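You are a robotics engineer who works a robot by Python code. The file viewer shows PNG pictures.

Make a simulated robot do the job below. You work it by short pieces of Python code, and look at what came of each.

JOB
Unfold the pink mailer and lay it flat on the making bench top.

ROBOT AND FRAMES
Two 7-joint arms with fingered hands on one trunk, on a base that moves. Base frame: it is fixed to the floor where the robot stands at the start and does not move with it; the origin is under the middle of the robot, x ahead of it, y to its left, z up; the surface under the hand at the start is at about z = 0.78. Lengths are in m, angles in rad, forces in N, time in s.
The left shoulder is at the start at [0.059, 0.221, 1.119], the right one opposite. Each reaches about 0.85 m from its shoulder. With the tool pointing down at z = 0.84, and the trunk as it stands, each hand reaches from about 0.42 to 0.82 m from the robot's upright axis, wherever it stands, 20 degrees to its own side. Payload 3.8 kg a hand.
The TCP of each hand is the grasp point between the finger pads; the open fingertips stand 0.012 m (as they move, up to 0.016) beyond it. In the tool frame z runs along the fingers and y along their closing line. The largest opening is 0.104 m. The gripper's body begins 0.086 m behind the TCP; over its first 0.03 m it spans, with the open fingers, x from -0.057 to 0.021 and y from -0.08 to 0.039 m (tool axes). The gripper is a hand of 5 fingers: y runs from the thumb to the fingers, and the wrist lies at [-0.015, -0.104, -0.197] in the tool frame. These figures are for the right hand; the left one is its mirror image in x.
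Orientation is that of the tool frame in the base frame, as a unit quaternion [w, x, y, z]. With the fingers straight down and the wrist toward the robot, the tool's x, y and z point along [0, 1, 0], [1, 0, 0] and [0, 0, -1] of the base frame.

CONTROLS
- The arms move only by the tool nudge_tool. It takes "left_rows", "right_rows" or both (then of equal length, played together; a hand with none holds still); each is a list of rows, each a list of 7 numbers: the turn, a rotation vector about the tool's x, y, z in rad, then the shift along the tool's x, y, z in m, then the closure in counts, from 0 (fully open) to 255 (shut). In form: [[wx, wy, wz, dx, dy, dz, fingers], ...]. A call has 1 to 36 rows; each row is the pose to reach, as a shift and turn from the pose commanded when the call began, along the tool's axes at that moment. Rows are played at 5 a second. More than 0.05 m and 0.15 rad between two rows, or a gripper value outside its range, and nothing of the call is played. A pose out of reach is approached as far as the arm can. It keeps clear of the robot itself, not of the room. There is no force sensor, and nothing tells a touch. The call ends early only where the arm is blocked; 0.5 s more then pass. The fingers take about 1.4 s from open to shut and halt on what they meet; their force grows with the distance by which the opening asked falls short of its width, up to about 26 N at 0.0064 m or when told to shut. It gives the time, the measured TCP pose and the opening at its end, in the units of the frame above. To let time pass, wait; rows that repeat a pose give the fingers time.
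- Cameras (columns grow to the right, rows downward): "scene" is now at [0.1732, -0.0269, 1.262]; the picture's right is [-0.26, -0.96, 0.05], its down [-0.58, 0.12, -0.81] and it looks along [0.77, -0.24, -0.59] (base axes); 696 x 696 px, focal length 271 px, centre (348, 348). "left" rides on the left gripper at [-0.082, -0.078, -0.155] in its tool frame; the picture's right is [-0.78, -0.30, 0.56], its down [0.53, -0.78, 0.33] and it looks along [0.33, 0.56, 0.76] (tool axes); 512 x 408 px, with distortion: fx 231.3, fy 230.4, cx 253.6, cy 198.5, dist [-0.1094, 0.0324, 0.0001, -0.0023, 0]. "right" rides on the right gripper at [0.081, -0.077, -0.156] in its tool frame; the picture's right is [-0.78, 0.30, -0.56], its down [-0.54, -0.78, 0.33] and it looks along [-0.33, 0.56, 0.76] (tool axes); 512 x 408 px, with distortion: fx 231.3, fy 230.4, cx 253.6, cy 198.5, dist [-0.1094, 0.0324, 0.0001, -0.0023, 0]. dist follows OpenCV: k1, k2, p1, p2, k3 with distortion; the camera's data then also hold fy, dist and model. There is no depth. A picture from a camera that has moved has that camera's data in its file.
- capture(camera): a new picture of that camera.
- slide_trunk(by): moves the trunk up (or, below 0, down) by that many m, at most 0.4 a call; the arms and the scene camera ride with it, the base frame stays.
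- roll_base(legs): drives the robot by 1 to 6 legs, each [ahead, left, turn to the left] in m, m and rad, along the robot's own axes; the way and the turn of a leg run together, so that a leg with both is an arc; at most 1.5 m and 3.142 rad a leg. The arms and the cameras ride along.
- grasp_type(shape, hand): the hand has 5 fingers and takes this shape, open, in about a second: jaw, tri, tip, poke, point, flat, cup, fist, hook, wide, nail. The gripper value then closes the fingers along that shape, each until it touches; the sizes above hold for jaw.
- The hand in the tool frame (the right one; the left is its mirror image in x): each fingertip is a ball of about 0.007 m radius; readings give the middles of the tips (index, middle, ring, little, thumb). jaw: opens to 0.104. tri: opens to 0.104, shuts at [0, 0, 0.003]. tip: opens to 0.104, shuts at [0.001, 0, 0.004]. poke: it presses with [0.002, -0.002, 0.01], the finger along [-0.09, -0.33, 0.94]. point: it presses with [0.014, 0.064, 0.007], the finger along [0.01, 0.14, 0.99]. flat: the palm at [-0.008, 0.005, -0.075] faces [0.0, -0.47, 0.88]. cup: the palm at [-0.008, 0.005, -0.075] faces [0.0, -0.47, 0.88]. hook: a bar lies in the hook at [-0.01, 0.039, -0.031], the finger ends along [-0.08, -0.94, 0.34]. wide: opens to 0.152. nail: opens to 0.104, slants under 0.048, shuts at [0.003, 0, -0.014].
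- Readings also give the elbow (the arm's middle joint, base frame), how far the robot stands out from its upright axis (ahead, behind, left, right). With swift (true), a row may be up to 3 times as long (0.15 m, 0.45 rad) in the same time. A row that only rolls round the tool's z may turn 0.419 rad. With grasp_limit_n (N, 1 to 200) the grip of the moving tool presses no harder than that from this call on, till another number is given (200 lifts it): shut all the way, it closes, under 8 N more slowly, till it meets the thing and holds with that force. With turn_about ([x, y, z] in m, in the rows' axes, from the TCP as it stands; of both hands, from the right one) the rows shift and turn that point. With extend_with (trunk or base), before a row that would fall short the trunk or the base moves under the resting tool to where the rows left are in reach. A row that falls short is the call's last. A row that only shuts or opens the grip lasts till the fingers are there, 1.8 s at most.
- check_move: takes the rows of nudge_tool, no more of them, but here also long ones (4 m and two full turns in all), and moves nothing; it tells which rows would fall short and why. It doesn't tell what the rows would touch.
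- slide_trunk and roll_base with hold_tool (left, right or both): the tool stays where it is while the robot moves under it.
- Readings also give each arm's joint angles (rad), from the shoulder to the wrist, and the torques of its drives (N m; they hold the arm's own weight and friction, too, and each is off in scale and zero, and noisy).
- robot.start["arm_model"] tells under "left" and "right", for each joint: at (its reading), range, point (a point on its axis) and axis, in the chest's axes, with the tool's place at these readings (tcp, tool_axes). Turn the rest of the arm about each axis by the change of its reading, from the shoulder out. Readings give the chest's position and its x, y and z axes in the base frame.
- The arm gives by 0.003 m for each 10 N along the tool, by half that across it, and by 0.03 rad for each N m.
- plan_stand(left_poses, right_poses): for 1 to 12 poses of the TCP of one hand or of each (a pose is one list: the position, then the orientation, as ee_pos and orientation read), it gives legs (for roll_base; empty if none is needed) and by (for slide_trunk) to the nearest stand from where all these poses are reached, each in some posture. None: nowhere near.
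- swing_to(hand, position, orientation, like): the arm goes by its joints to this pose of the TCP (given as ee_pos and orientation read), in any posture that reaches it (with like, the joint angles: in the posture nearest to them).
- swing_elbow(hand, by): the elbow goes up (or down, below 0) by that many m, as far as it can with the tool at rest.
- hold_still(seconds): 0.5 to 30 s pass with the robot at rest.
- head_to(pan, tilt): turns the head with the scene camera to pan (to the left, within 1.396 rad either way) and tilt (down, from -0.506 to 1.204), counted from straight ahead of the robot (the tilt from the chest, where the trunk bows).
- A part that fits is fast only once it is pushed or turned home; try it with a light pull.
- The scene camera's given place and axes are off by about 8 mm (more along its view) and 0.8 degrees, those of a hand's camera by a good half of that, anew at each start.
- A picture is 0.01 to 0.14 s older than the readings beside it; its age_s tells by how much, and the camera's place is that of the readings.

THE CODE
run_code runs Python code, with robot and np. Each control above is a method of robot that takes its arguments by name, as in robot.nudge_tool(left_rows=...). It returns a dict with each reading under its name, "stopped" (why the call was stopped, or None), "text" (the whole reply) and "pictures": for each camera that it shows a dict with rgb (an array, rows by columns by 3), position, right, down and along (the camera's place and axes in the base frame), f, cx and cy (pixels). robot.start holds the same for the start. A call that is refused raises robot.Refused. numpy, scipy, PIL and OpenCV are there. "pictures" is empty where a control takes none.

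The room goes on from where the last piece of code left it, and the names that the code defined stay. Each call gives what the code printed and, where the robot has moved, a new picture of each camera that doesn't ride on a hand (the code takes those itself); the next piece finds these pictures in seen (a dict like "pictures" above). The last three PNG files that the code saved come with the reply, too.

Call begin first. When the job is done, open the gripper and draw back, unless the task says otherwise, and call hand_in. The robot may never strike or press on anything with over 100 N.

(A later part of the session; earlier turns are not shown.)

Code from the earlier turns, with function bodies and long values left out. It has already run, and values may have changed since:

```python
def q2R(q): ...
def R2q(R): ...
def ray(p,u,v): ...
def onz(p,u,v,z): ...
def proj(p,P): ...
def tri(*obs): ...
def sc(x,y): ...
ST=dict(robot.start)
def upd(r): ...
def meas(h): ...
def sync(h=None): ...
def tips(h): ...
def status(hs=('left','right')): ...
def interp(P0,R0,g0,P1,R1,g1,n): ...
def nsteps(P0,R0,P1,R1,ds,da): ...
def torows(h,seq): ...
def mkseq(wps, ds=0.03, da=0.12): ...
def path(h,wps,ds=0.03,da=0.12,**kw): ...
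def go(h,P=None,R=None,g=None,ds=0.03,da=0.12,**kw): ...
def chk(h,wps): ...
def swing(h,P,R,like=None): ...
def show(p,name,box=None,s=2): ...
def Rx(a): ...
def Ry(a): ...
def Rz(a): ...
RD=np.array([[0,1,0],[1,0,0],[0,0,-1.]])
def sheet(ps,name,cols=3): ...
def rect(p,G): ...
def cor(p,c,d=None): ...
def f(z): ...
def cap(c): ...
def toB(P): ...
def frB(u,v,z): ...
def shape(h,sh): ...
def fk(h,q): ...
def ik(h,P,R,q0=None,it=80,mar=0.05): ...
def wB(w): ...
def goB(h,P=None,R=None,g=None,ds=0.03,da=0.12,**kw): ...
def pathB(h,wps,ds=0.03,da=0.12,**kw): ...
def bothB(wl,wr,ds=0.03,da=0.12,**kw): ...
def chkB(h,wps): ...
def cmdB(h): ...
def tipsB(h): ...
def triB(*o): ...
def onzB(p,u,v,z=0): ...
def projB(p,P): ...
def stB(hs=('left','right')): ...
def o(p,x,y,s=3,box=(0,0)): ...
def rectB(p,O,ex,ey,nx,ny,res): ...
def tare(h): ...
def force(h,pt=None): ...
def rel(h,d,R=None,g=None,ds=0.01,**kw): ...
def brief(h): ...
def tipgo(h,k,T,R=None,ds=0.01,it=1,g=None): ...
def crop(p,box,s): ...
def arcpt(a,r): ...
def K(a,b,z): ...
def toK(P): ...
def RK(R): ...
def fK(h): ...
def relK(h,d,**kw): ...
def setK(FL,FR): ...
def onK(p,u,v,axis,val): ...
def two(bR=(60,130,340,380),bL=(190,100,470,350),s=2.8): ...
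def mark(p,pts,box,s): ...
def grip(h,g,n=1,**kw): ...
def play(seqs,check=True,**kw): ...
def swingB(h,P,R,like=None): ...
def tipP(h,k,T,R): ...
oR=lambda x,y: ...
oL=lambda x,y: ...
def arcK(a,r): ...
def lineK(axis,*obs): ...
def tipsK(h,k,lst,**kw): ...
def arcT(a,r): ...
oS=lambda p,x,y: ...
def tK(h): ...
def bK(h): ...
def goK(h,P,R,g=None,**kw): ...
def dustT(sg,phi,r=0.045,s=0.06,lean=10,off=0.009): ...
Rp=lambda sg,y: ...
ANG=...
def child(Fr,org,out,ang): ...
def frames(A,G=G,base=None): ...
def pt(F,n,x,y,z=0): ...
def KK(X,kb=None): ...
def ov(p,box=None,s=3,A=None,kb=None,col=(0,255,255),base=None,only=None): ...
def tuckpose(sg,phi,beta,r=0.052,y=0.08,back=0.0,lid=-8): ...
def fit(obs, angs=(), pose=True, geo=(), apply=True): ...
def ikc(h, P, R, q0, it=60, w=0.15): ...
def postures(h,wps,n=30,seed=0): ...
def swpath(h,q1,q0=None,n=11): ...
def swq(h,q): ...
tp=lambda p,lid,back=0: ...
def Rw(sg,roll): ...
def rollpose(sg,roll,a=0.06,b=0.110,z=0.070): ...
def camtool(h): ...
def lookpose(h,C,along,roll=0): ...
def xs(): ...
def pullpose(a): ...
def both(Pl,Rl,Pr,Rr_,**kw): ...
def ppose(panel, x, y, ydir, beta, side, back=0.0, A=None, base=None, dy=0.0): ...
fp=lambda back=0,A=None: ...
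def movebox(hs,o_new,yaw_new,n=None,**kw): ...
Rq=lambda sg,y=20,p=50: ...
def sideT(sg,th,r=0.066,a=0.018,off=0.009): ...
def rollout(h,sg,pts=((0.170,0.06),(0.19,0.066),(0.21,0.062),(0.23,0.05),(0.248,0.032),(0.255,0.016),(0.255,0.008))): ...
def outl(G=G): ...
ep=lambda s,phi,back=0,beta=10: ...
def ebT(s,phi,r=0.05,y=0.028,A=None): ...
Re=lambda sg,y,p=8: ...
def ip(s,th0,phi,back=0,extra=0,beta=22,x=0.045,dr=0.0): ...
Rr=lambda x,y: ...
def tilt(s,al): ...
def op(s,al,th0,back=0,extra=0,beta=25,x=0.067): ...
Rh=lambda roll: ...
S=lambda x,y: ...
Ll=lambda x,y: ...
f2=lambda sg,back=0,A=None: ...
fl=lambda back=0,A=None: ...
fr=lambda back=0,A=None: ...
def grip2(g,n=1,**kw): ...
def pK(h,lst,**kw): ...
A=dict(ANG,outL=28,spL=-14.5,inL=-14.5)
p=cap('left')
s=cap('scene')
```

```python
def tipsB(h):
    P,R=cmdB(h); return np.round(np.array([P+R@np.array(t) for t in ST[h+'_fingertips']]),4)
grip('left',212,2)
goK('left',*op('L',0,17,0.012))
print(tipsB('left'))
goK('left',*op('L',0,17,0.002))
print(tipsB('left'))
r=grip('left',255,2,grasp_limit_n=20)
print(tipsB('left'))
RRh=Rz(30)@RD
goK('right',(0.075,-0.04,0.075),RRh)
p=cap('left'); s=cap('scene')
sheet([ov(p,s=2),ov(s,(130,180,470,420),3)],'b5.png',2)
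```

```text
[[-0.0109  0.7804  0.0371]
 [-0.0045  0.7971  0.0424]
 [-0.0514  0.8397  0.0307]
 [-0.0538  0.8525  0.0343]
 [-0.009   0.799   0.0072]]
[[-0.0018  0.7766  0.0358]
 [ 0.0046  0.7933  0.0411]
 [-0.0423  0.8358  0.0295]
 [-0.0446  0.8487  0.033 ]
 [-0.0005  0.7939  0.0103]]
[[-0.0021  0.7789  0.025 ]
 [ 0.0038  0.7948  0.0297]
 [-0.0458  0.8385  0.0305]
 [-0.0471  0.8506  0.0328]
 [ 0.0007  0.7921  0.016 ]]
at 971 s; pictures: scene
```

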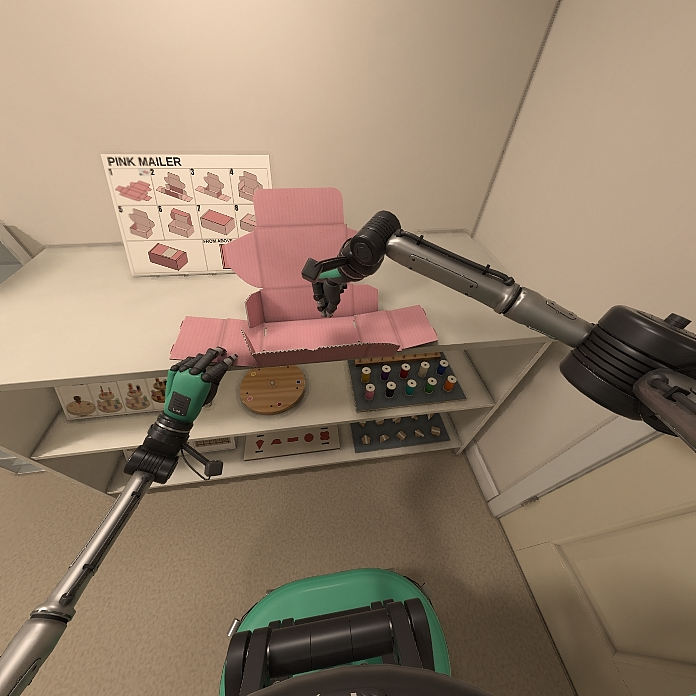

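View /workdir/runs/start0/b5.png

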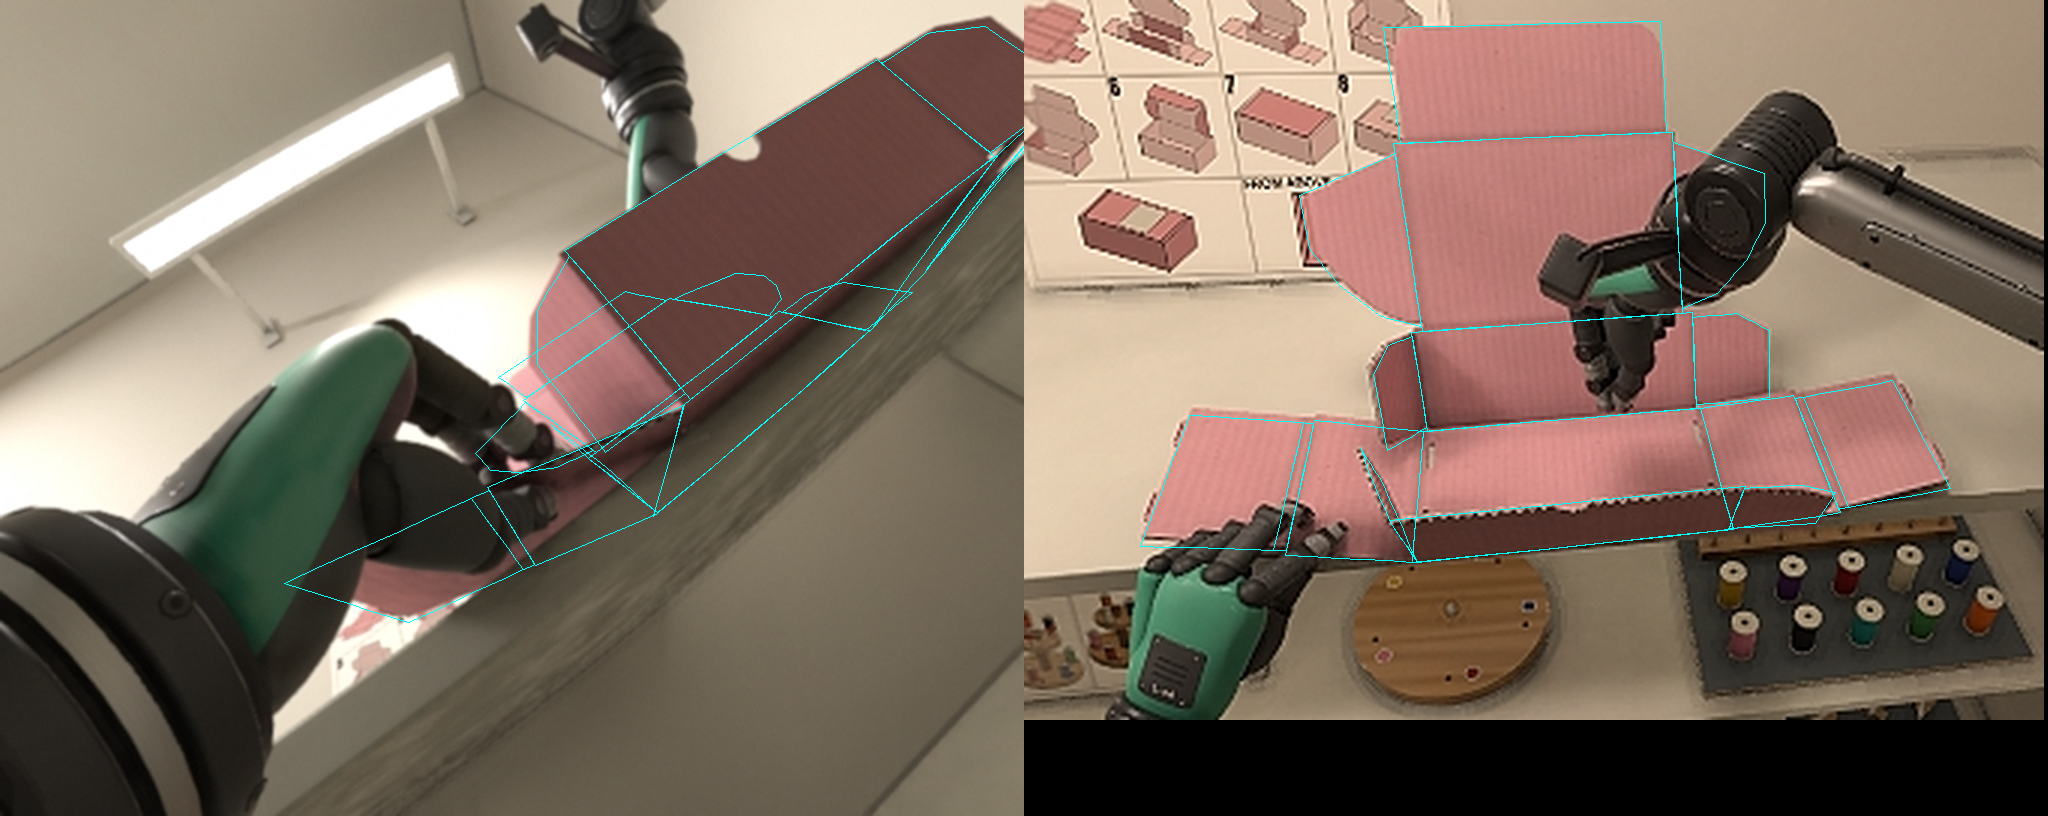

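```python
pK('left',[op('L',al,th,0.002,extra=ex) for al,th,ex in [(2,10,-2),(4.5,2,-4),(7,-7,-6),(10,-15,-7)]],ds=0.01,da=0.05)
p=cap('left'); s=cap('scene')
A=dict(ANG,outL=-15)
sheet([ov(p,s=2,A=A,base=tilt('L',10)),ov(s,(130,180,470,420),3,A=A,base=tilt('L',10))],'b6.png',2)
```

```text
at 974 s; pictures: scene
```

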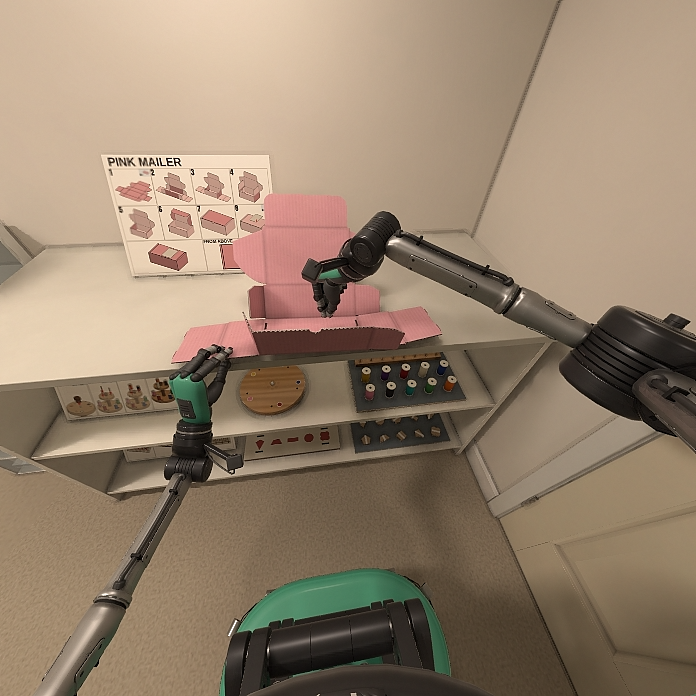

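View /workdir/runs/start0/b6.png

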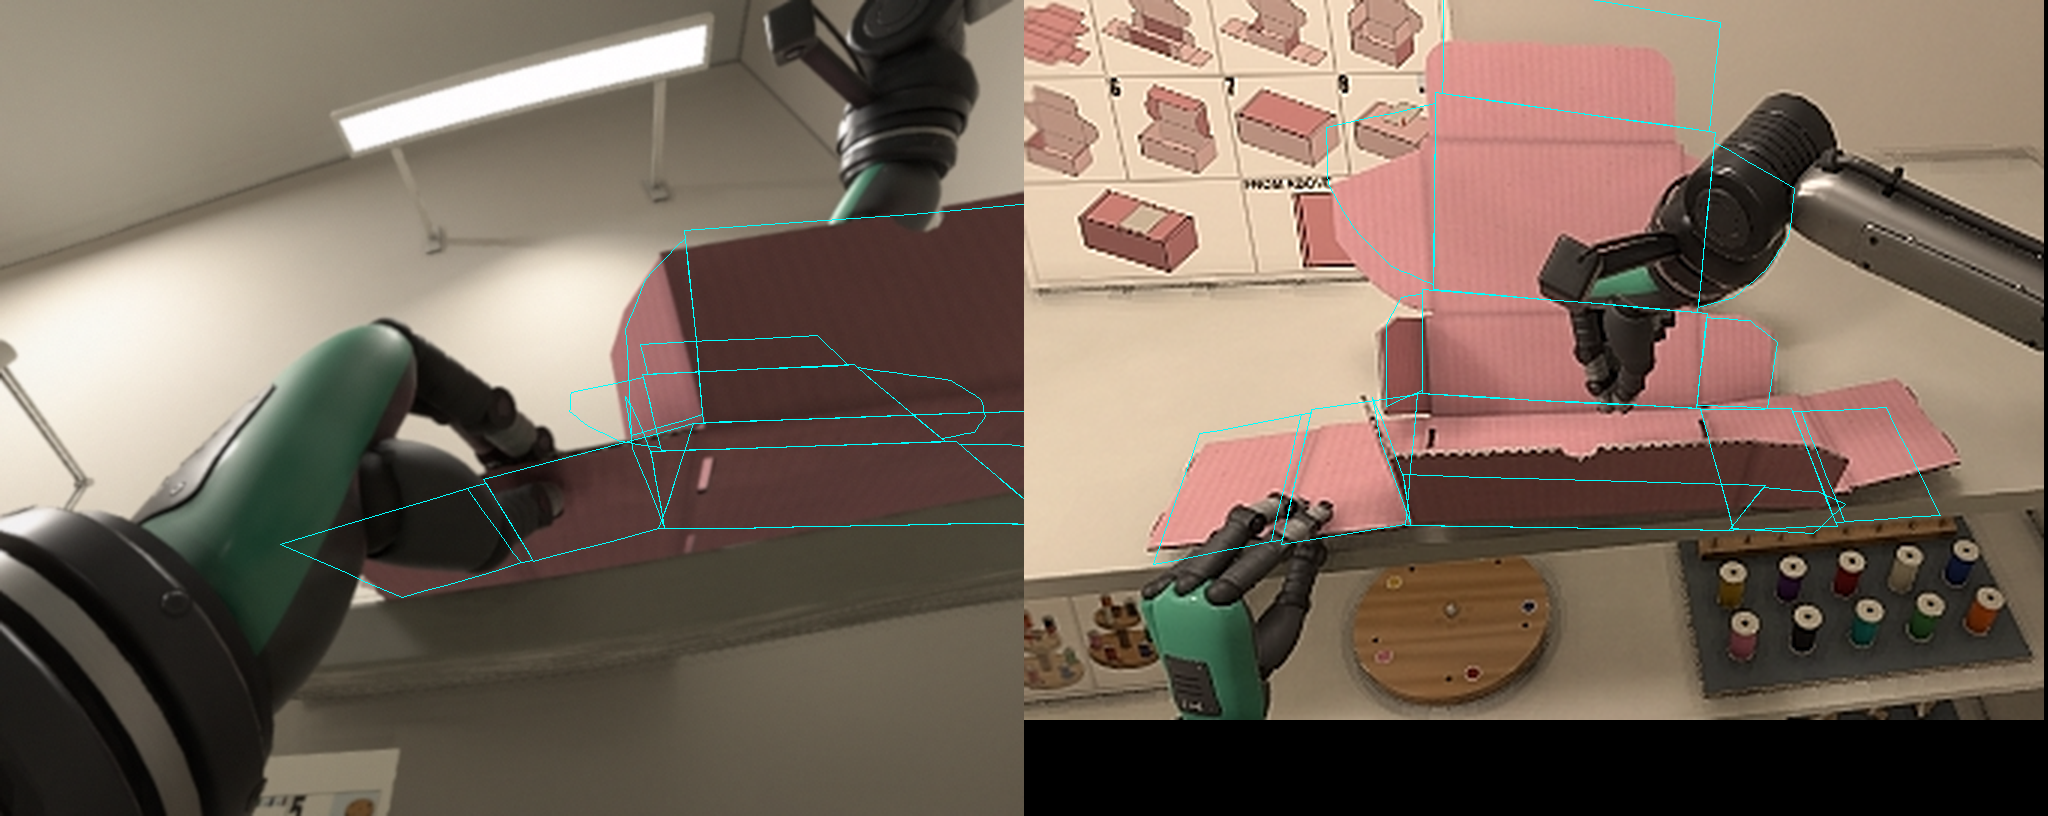

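```python
pK('left',[op('L',al,th,0.002,extra=ex) for al,th,ex in [(7,-7,-6),(4.5,2,-4),(2,8,-2),(0,13,0)]],ds=0.01,da=0.05)
p=cap('left'); s=cap('scene')
A=dict(ANG,outL=13)
sheet([ov(p,s=2,A=A),ov(s,(130,180,470,420),3,A=A)],'b7.png',2)
```

```text
at 977 s; pictures: scene
```

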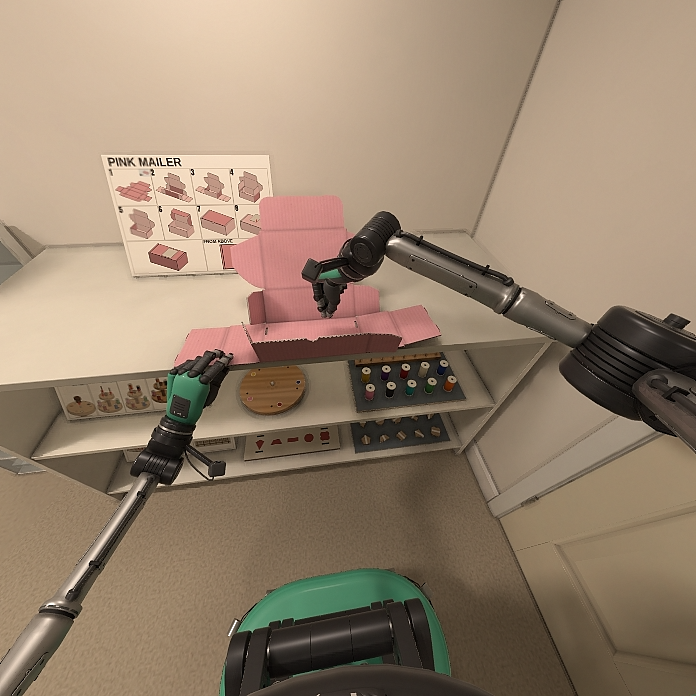

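View /workdir/runs/start0/b7.png

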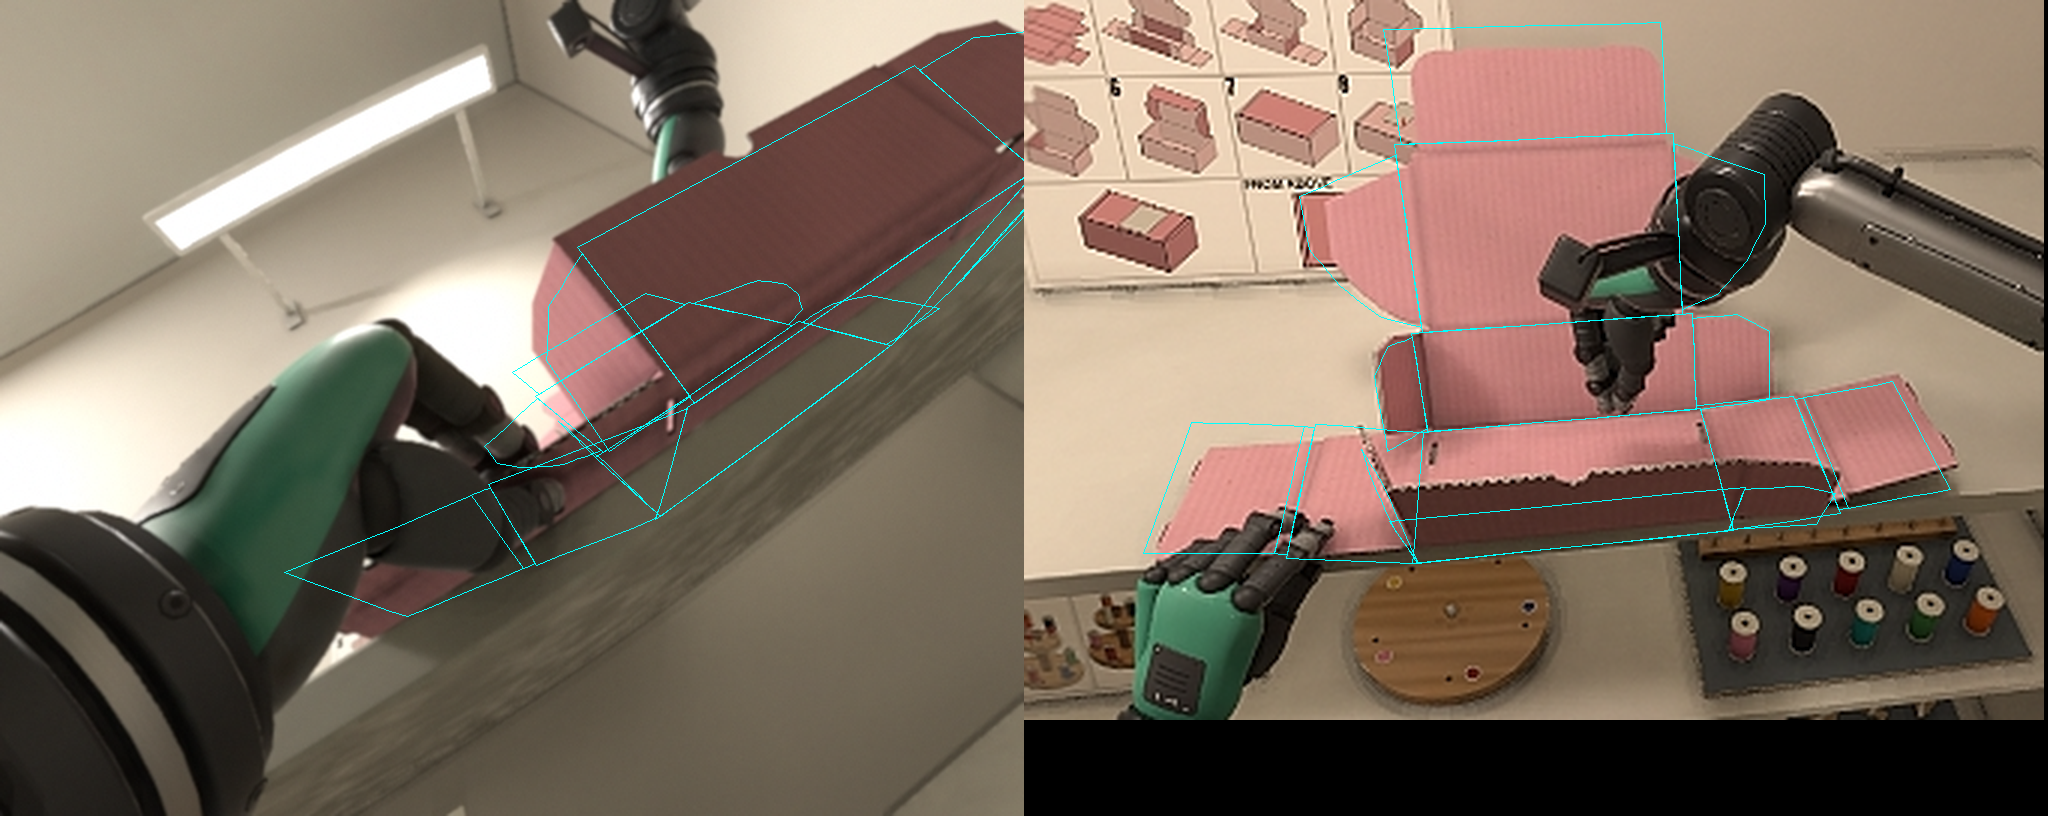

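```python
goK('right',(0.06,-0.088,0.06),RRh)
tare('right')
goK('right',(0.06,-0.088,0.025),RRh,ds=0.012)
goK('right',(0.058,-0.088,0.010),RRh,ds=0.005)
print(fK('right'))
goK('right',(0.058,-0.088,0.0075),RRh,ds=0.005)
print(fK('right'))
p=cap('left'); s=cap('scene')
sheet([ov(p,s=2,A=A),ov(s,(130,180,470,420),3,A=A)],'b8.png',2)
```

```text
[ 0.2  0.3 -8.6]
[  1.1   0.7 -11.6]
at 980 s; pictures: scene
```

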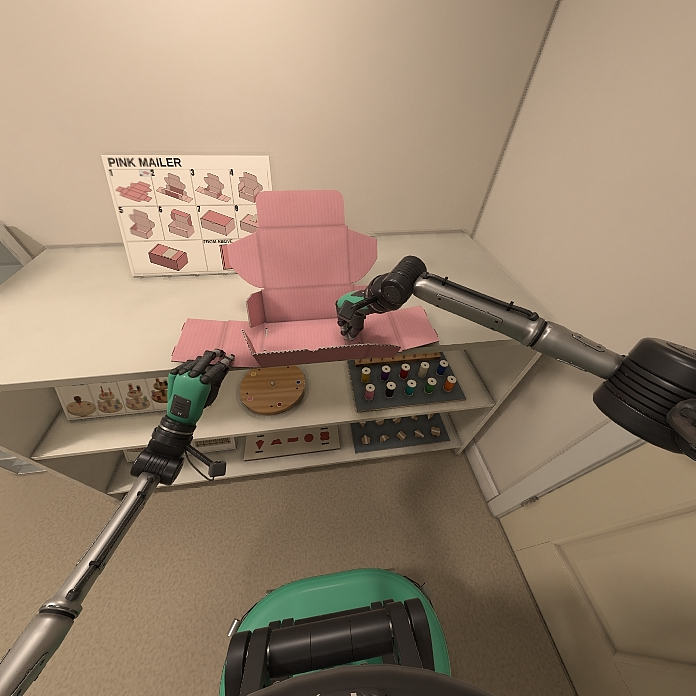

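View /workdir/runs/start0/b8.png

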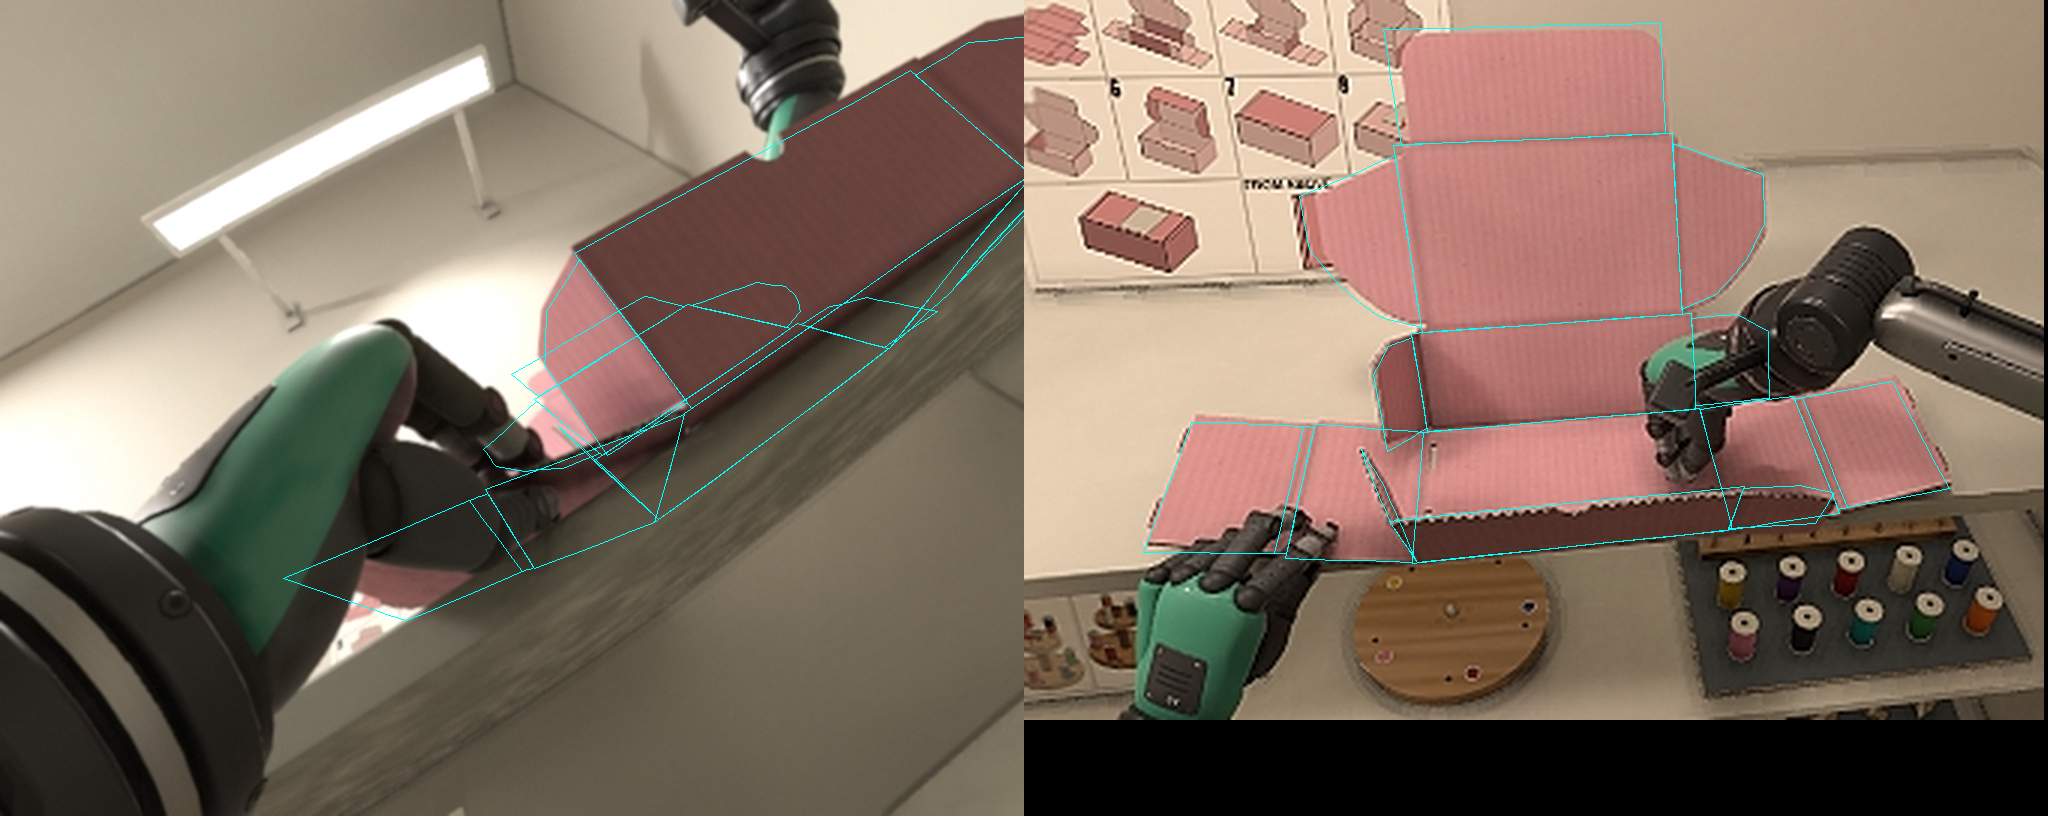

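```python
def bK2(L,Rr,**kw): return bothB([(K(*P),RK(R)) for P,R in L],[(K(*P),RK(R)) for P,R in Rr],**kw)
seq=[(2,8,-2),(4.5,1,-4),(7,-7,-6),(9.5,-15,-7)]
bK2([op('L',al,th,0.002,extra=ex) for al,th,ex in seq],[((0.058,-0.088,0.009+0.026*np.sin(np.radians(al))),RRh) for al,th,ex in seq],ds=0.01,da=0.05)
print(fK('right'))
p=cap('left'); s=cap('scene')
A=dict(ANG,outL=-15,outR=9.5)
sheet([ov(p,s=2,A=A,base=tilt('L',9.5)),ov(s,(130,180,470,420),3,A=A,base=tilt('L',9.5))],'b9.png',2)
```

```text
[-0.  -2.3 -5.7]
at 983 s; pictures: scene
```

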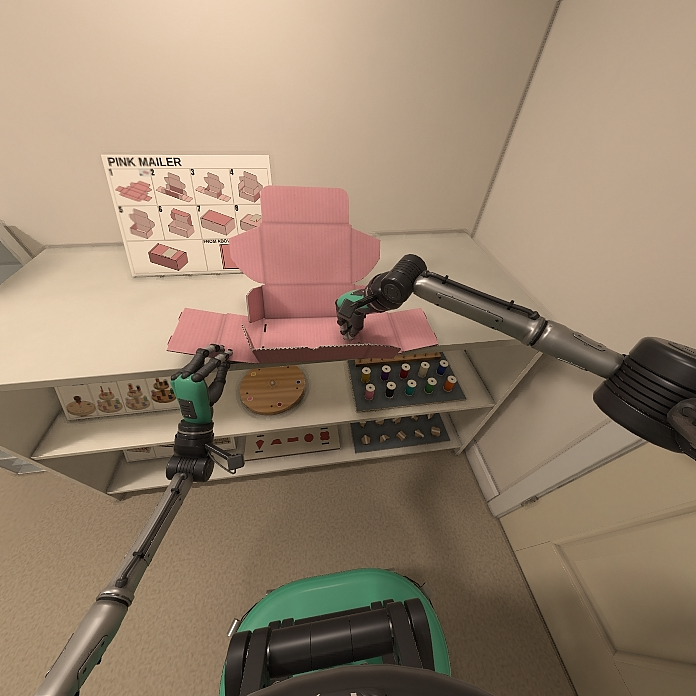

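View /workdir/runs/start0/b9.png

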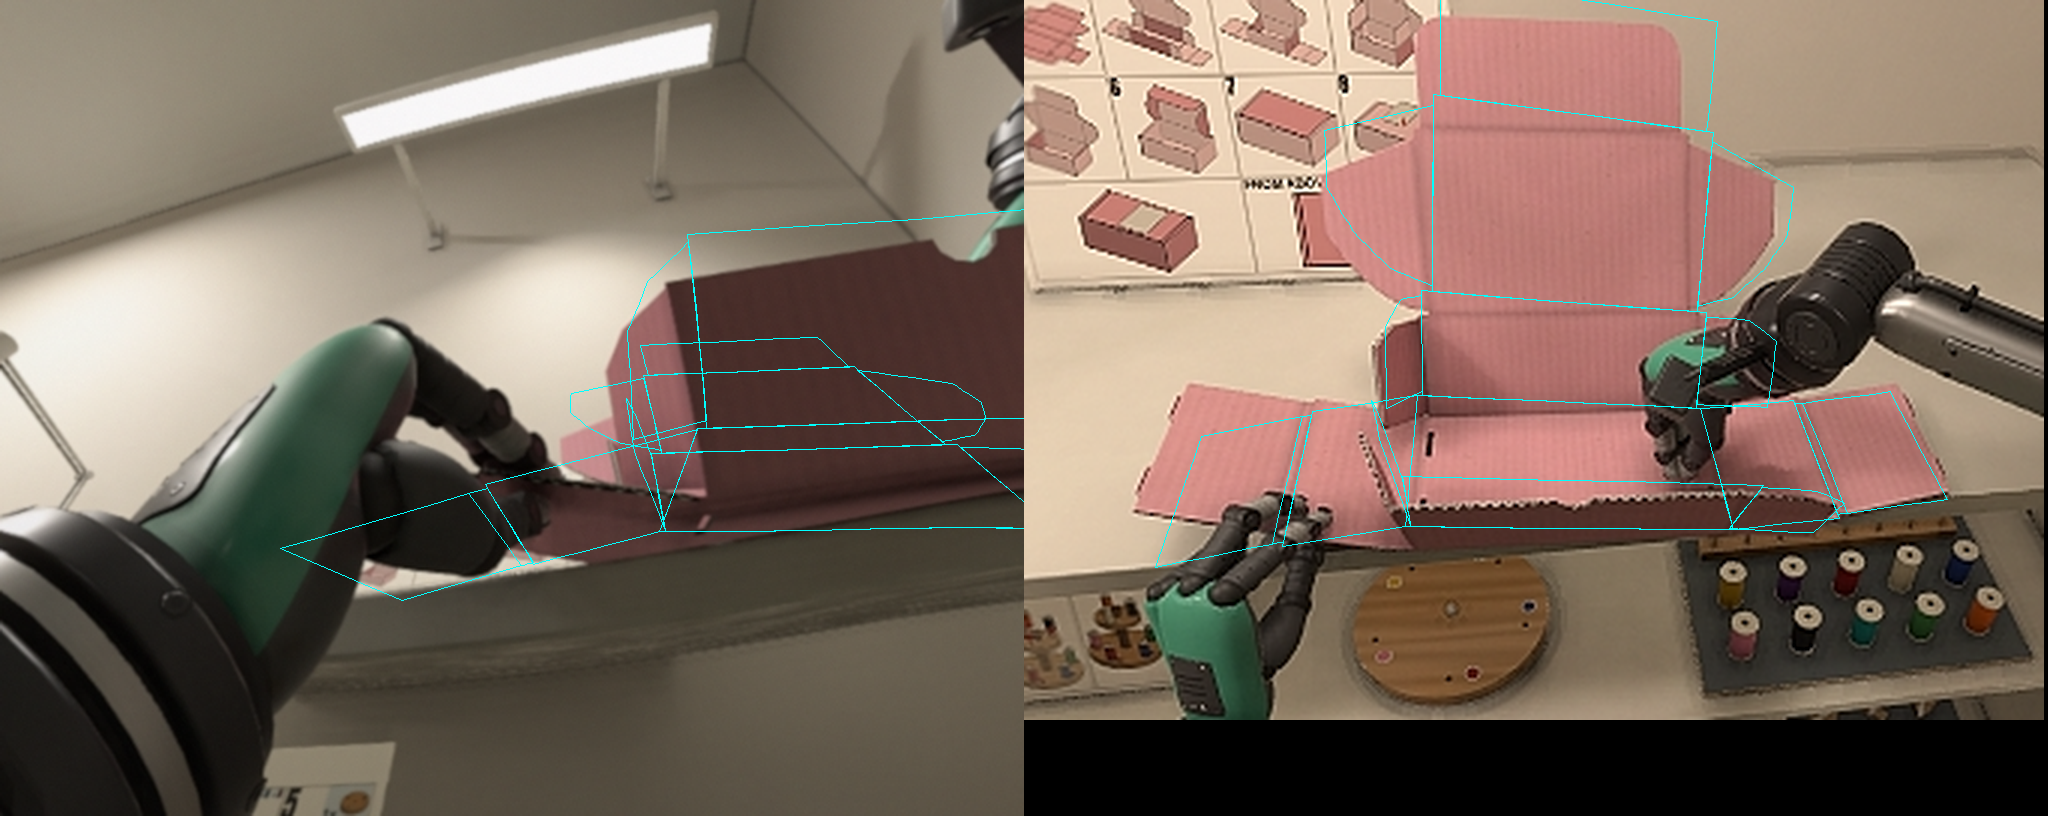

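```python
goK('right',(0.058,-0.088,0.017),RRh,ds=0.004); print(fK('right'))
goK('right',(0.058,-0.088,0.0205),RRh,ds=0.004); print(fK('right'))
p=cap('left'); s=cap('scene')
sheet([ov(p,s=2,A=A,base=tilt('L',9.5)),ov(s,(130,180,470,420),3,A=A,base=tilt('L',9.5))],'b10.png',2)
```

```text
[ 0.4 -1.8 -2.6]
[-0.9 -0.4 -1.6]
at 985 s; pictures: scene
```

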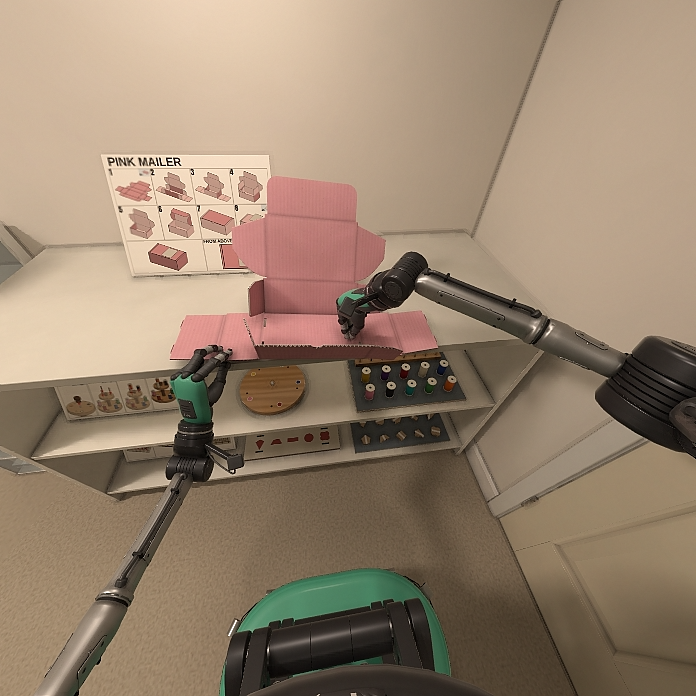

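View /workdir/runs/start0/b10.png

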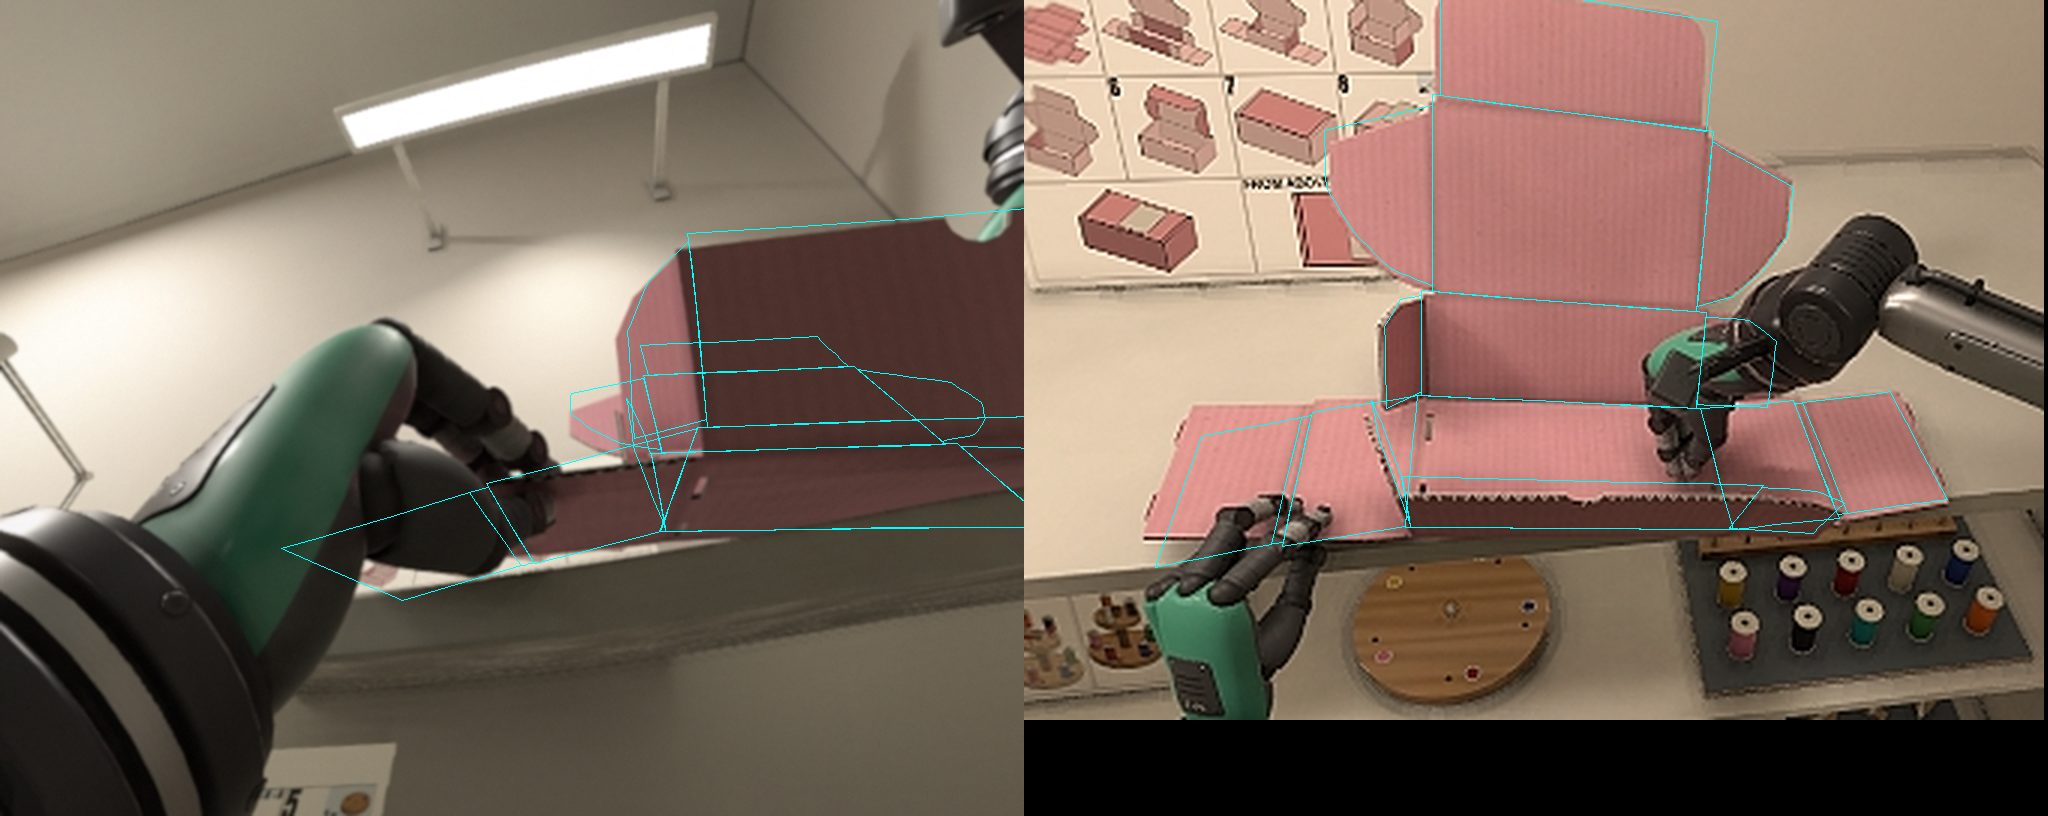

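```python
bK2([op('L',9.5,-15,0.002,extra=-15)],[((0.058,-0.088,0.0245),RRh)],ds=0.004,da=0.04)
print(fK('right'))
p=cap('left'); s=cap('scene')
sheet([ov(p,s=2,A=A,base=tilt('L',9.5)),ov(s,(130,180,470,420),3,A=A,base=tilt('L',9.5))],'b11.png',2)
```

```text
[ 1.1 -0.3 -2.3]
at 986 s; pictures: scene
```

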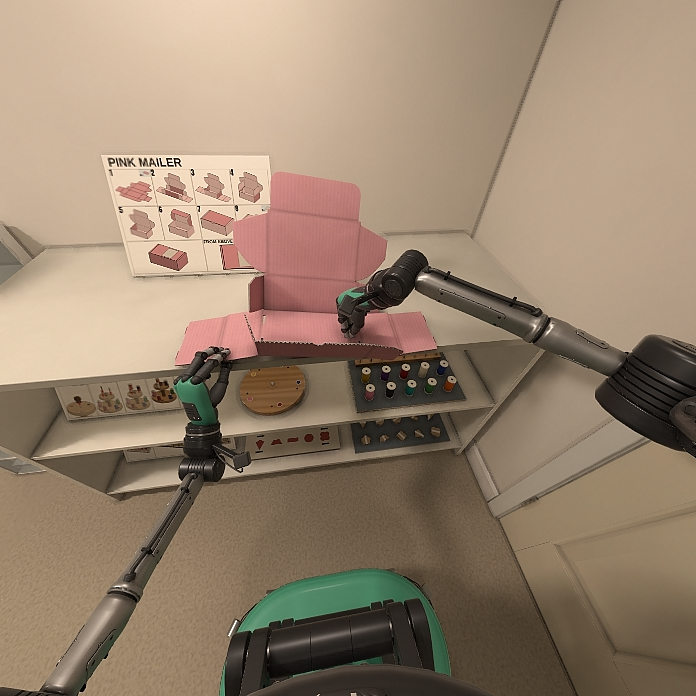

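View /workdir/runs/start0/b11.png

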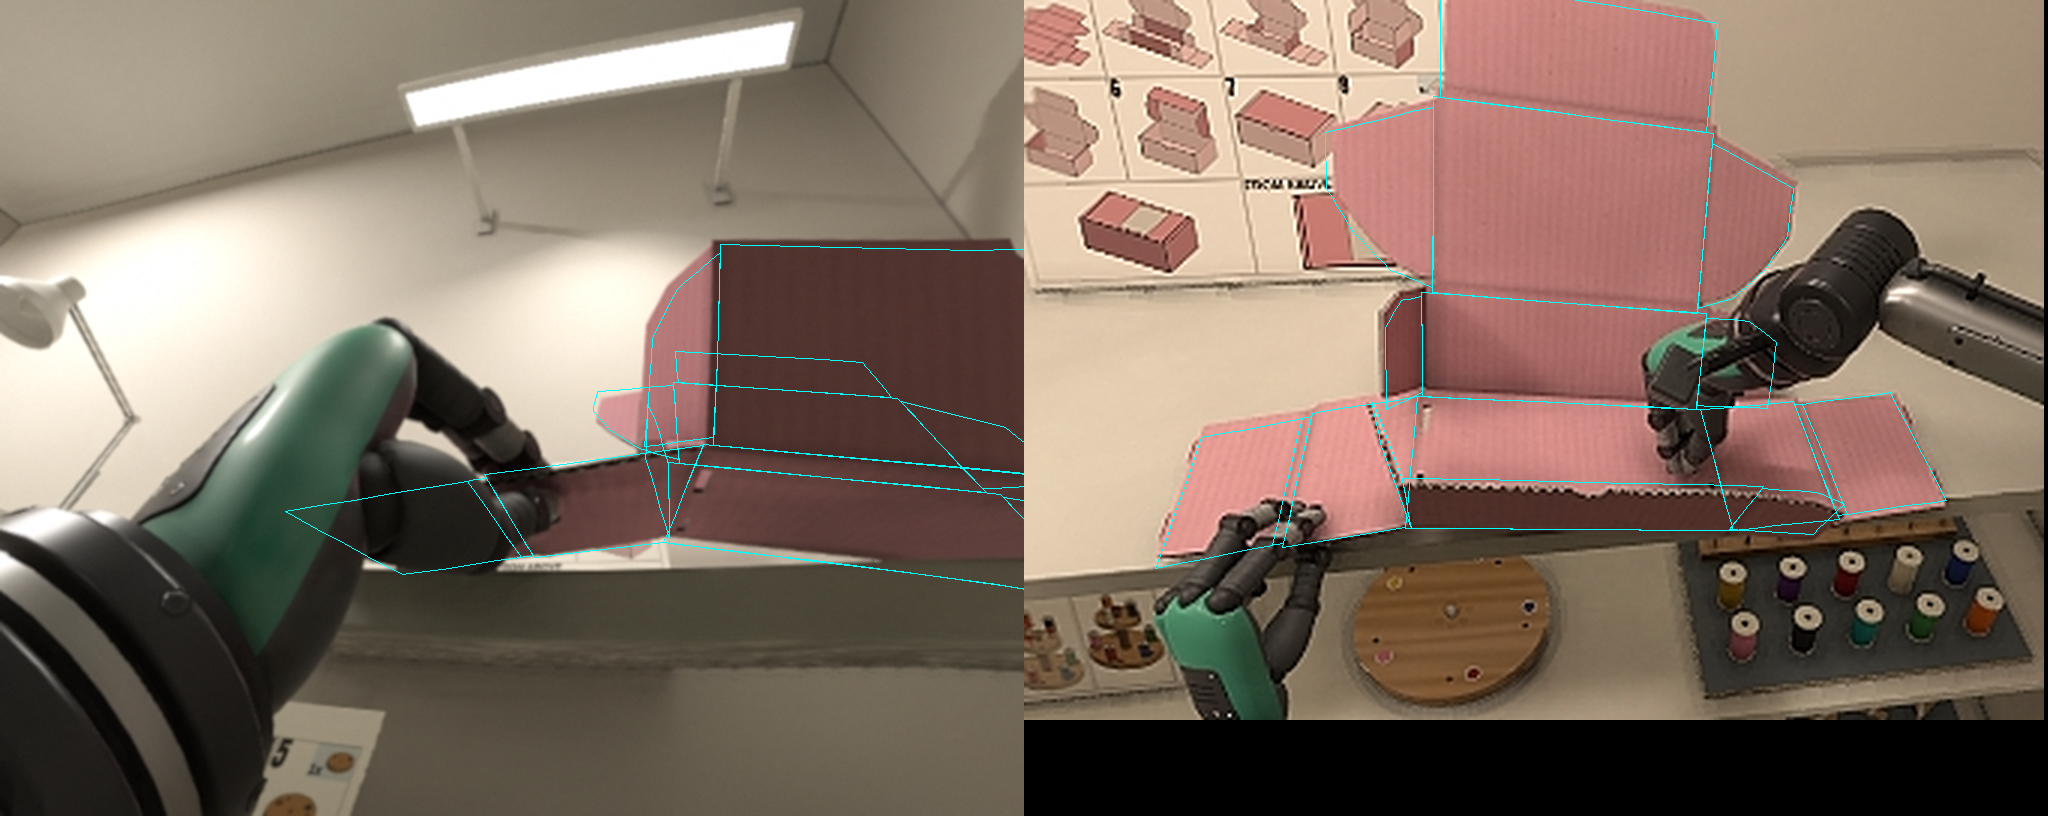

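```python
seq=[(7,-8,-9,0.0195),(4,1,-3,0.0135),(2,6,0,0.0105)]
bK2([op('L',al,th,0.002,extra=ex) for al,th,ex,z in seq],[((0.058,-0.088,z),RRh) for al,th,ex,z in seq],ds=0.008,da=0.05)
print(tipsB('left'),fK('right'))
grip('left',232,2)
goK('right',(0.058,-0.088,0.008),RRh)
goK('left',*op('L',2,5,0.03),ds=0.01)
goK('left',*op('L',0,8,0.06),g=200)
ANG.update(outL=3)
p=cap('left'); s=cap('scene')
sheet([ov(p,s=2),ov(s,(130,180,470,420),3)],'b12.png',2)
```

```text
[[-0.0025  0.7834  0.0225]
 [ 0.0028  0.7989  0.0269]
 [-0.0528  0.843   0.0237]
 [-0.0535  0.857   0.0254]
 [-0.0013  0.7877  0.0113]] [-0.4  0.3 -6.9]
at 994 s; pictures: scene
```

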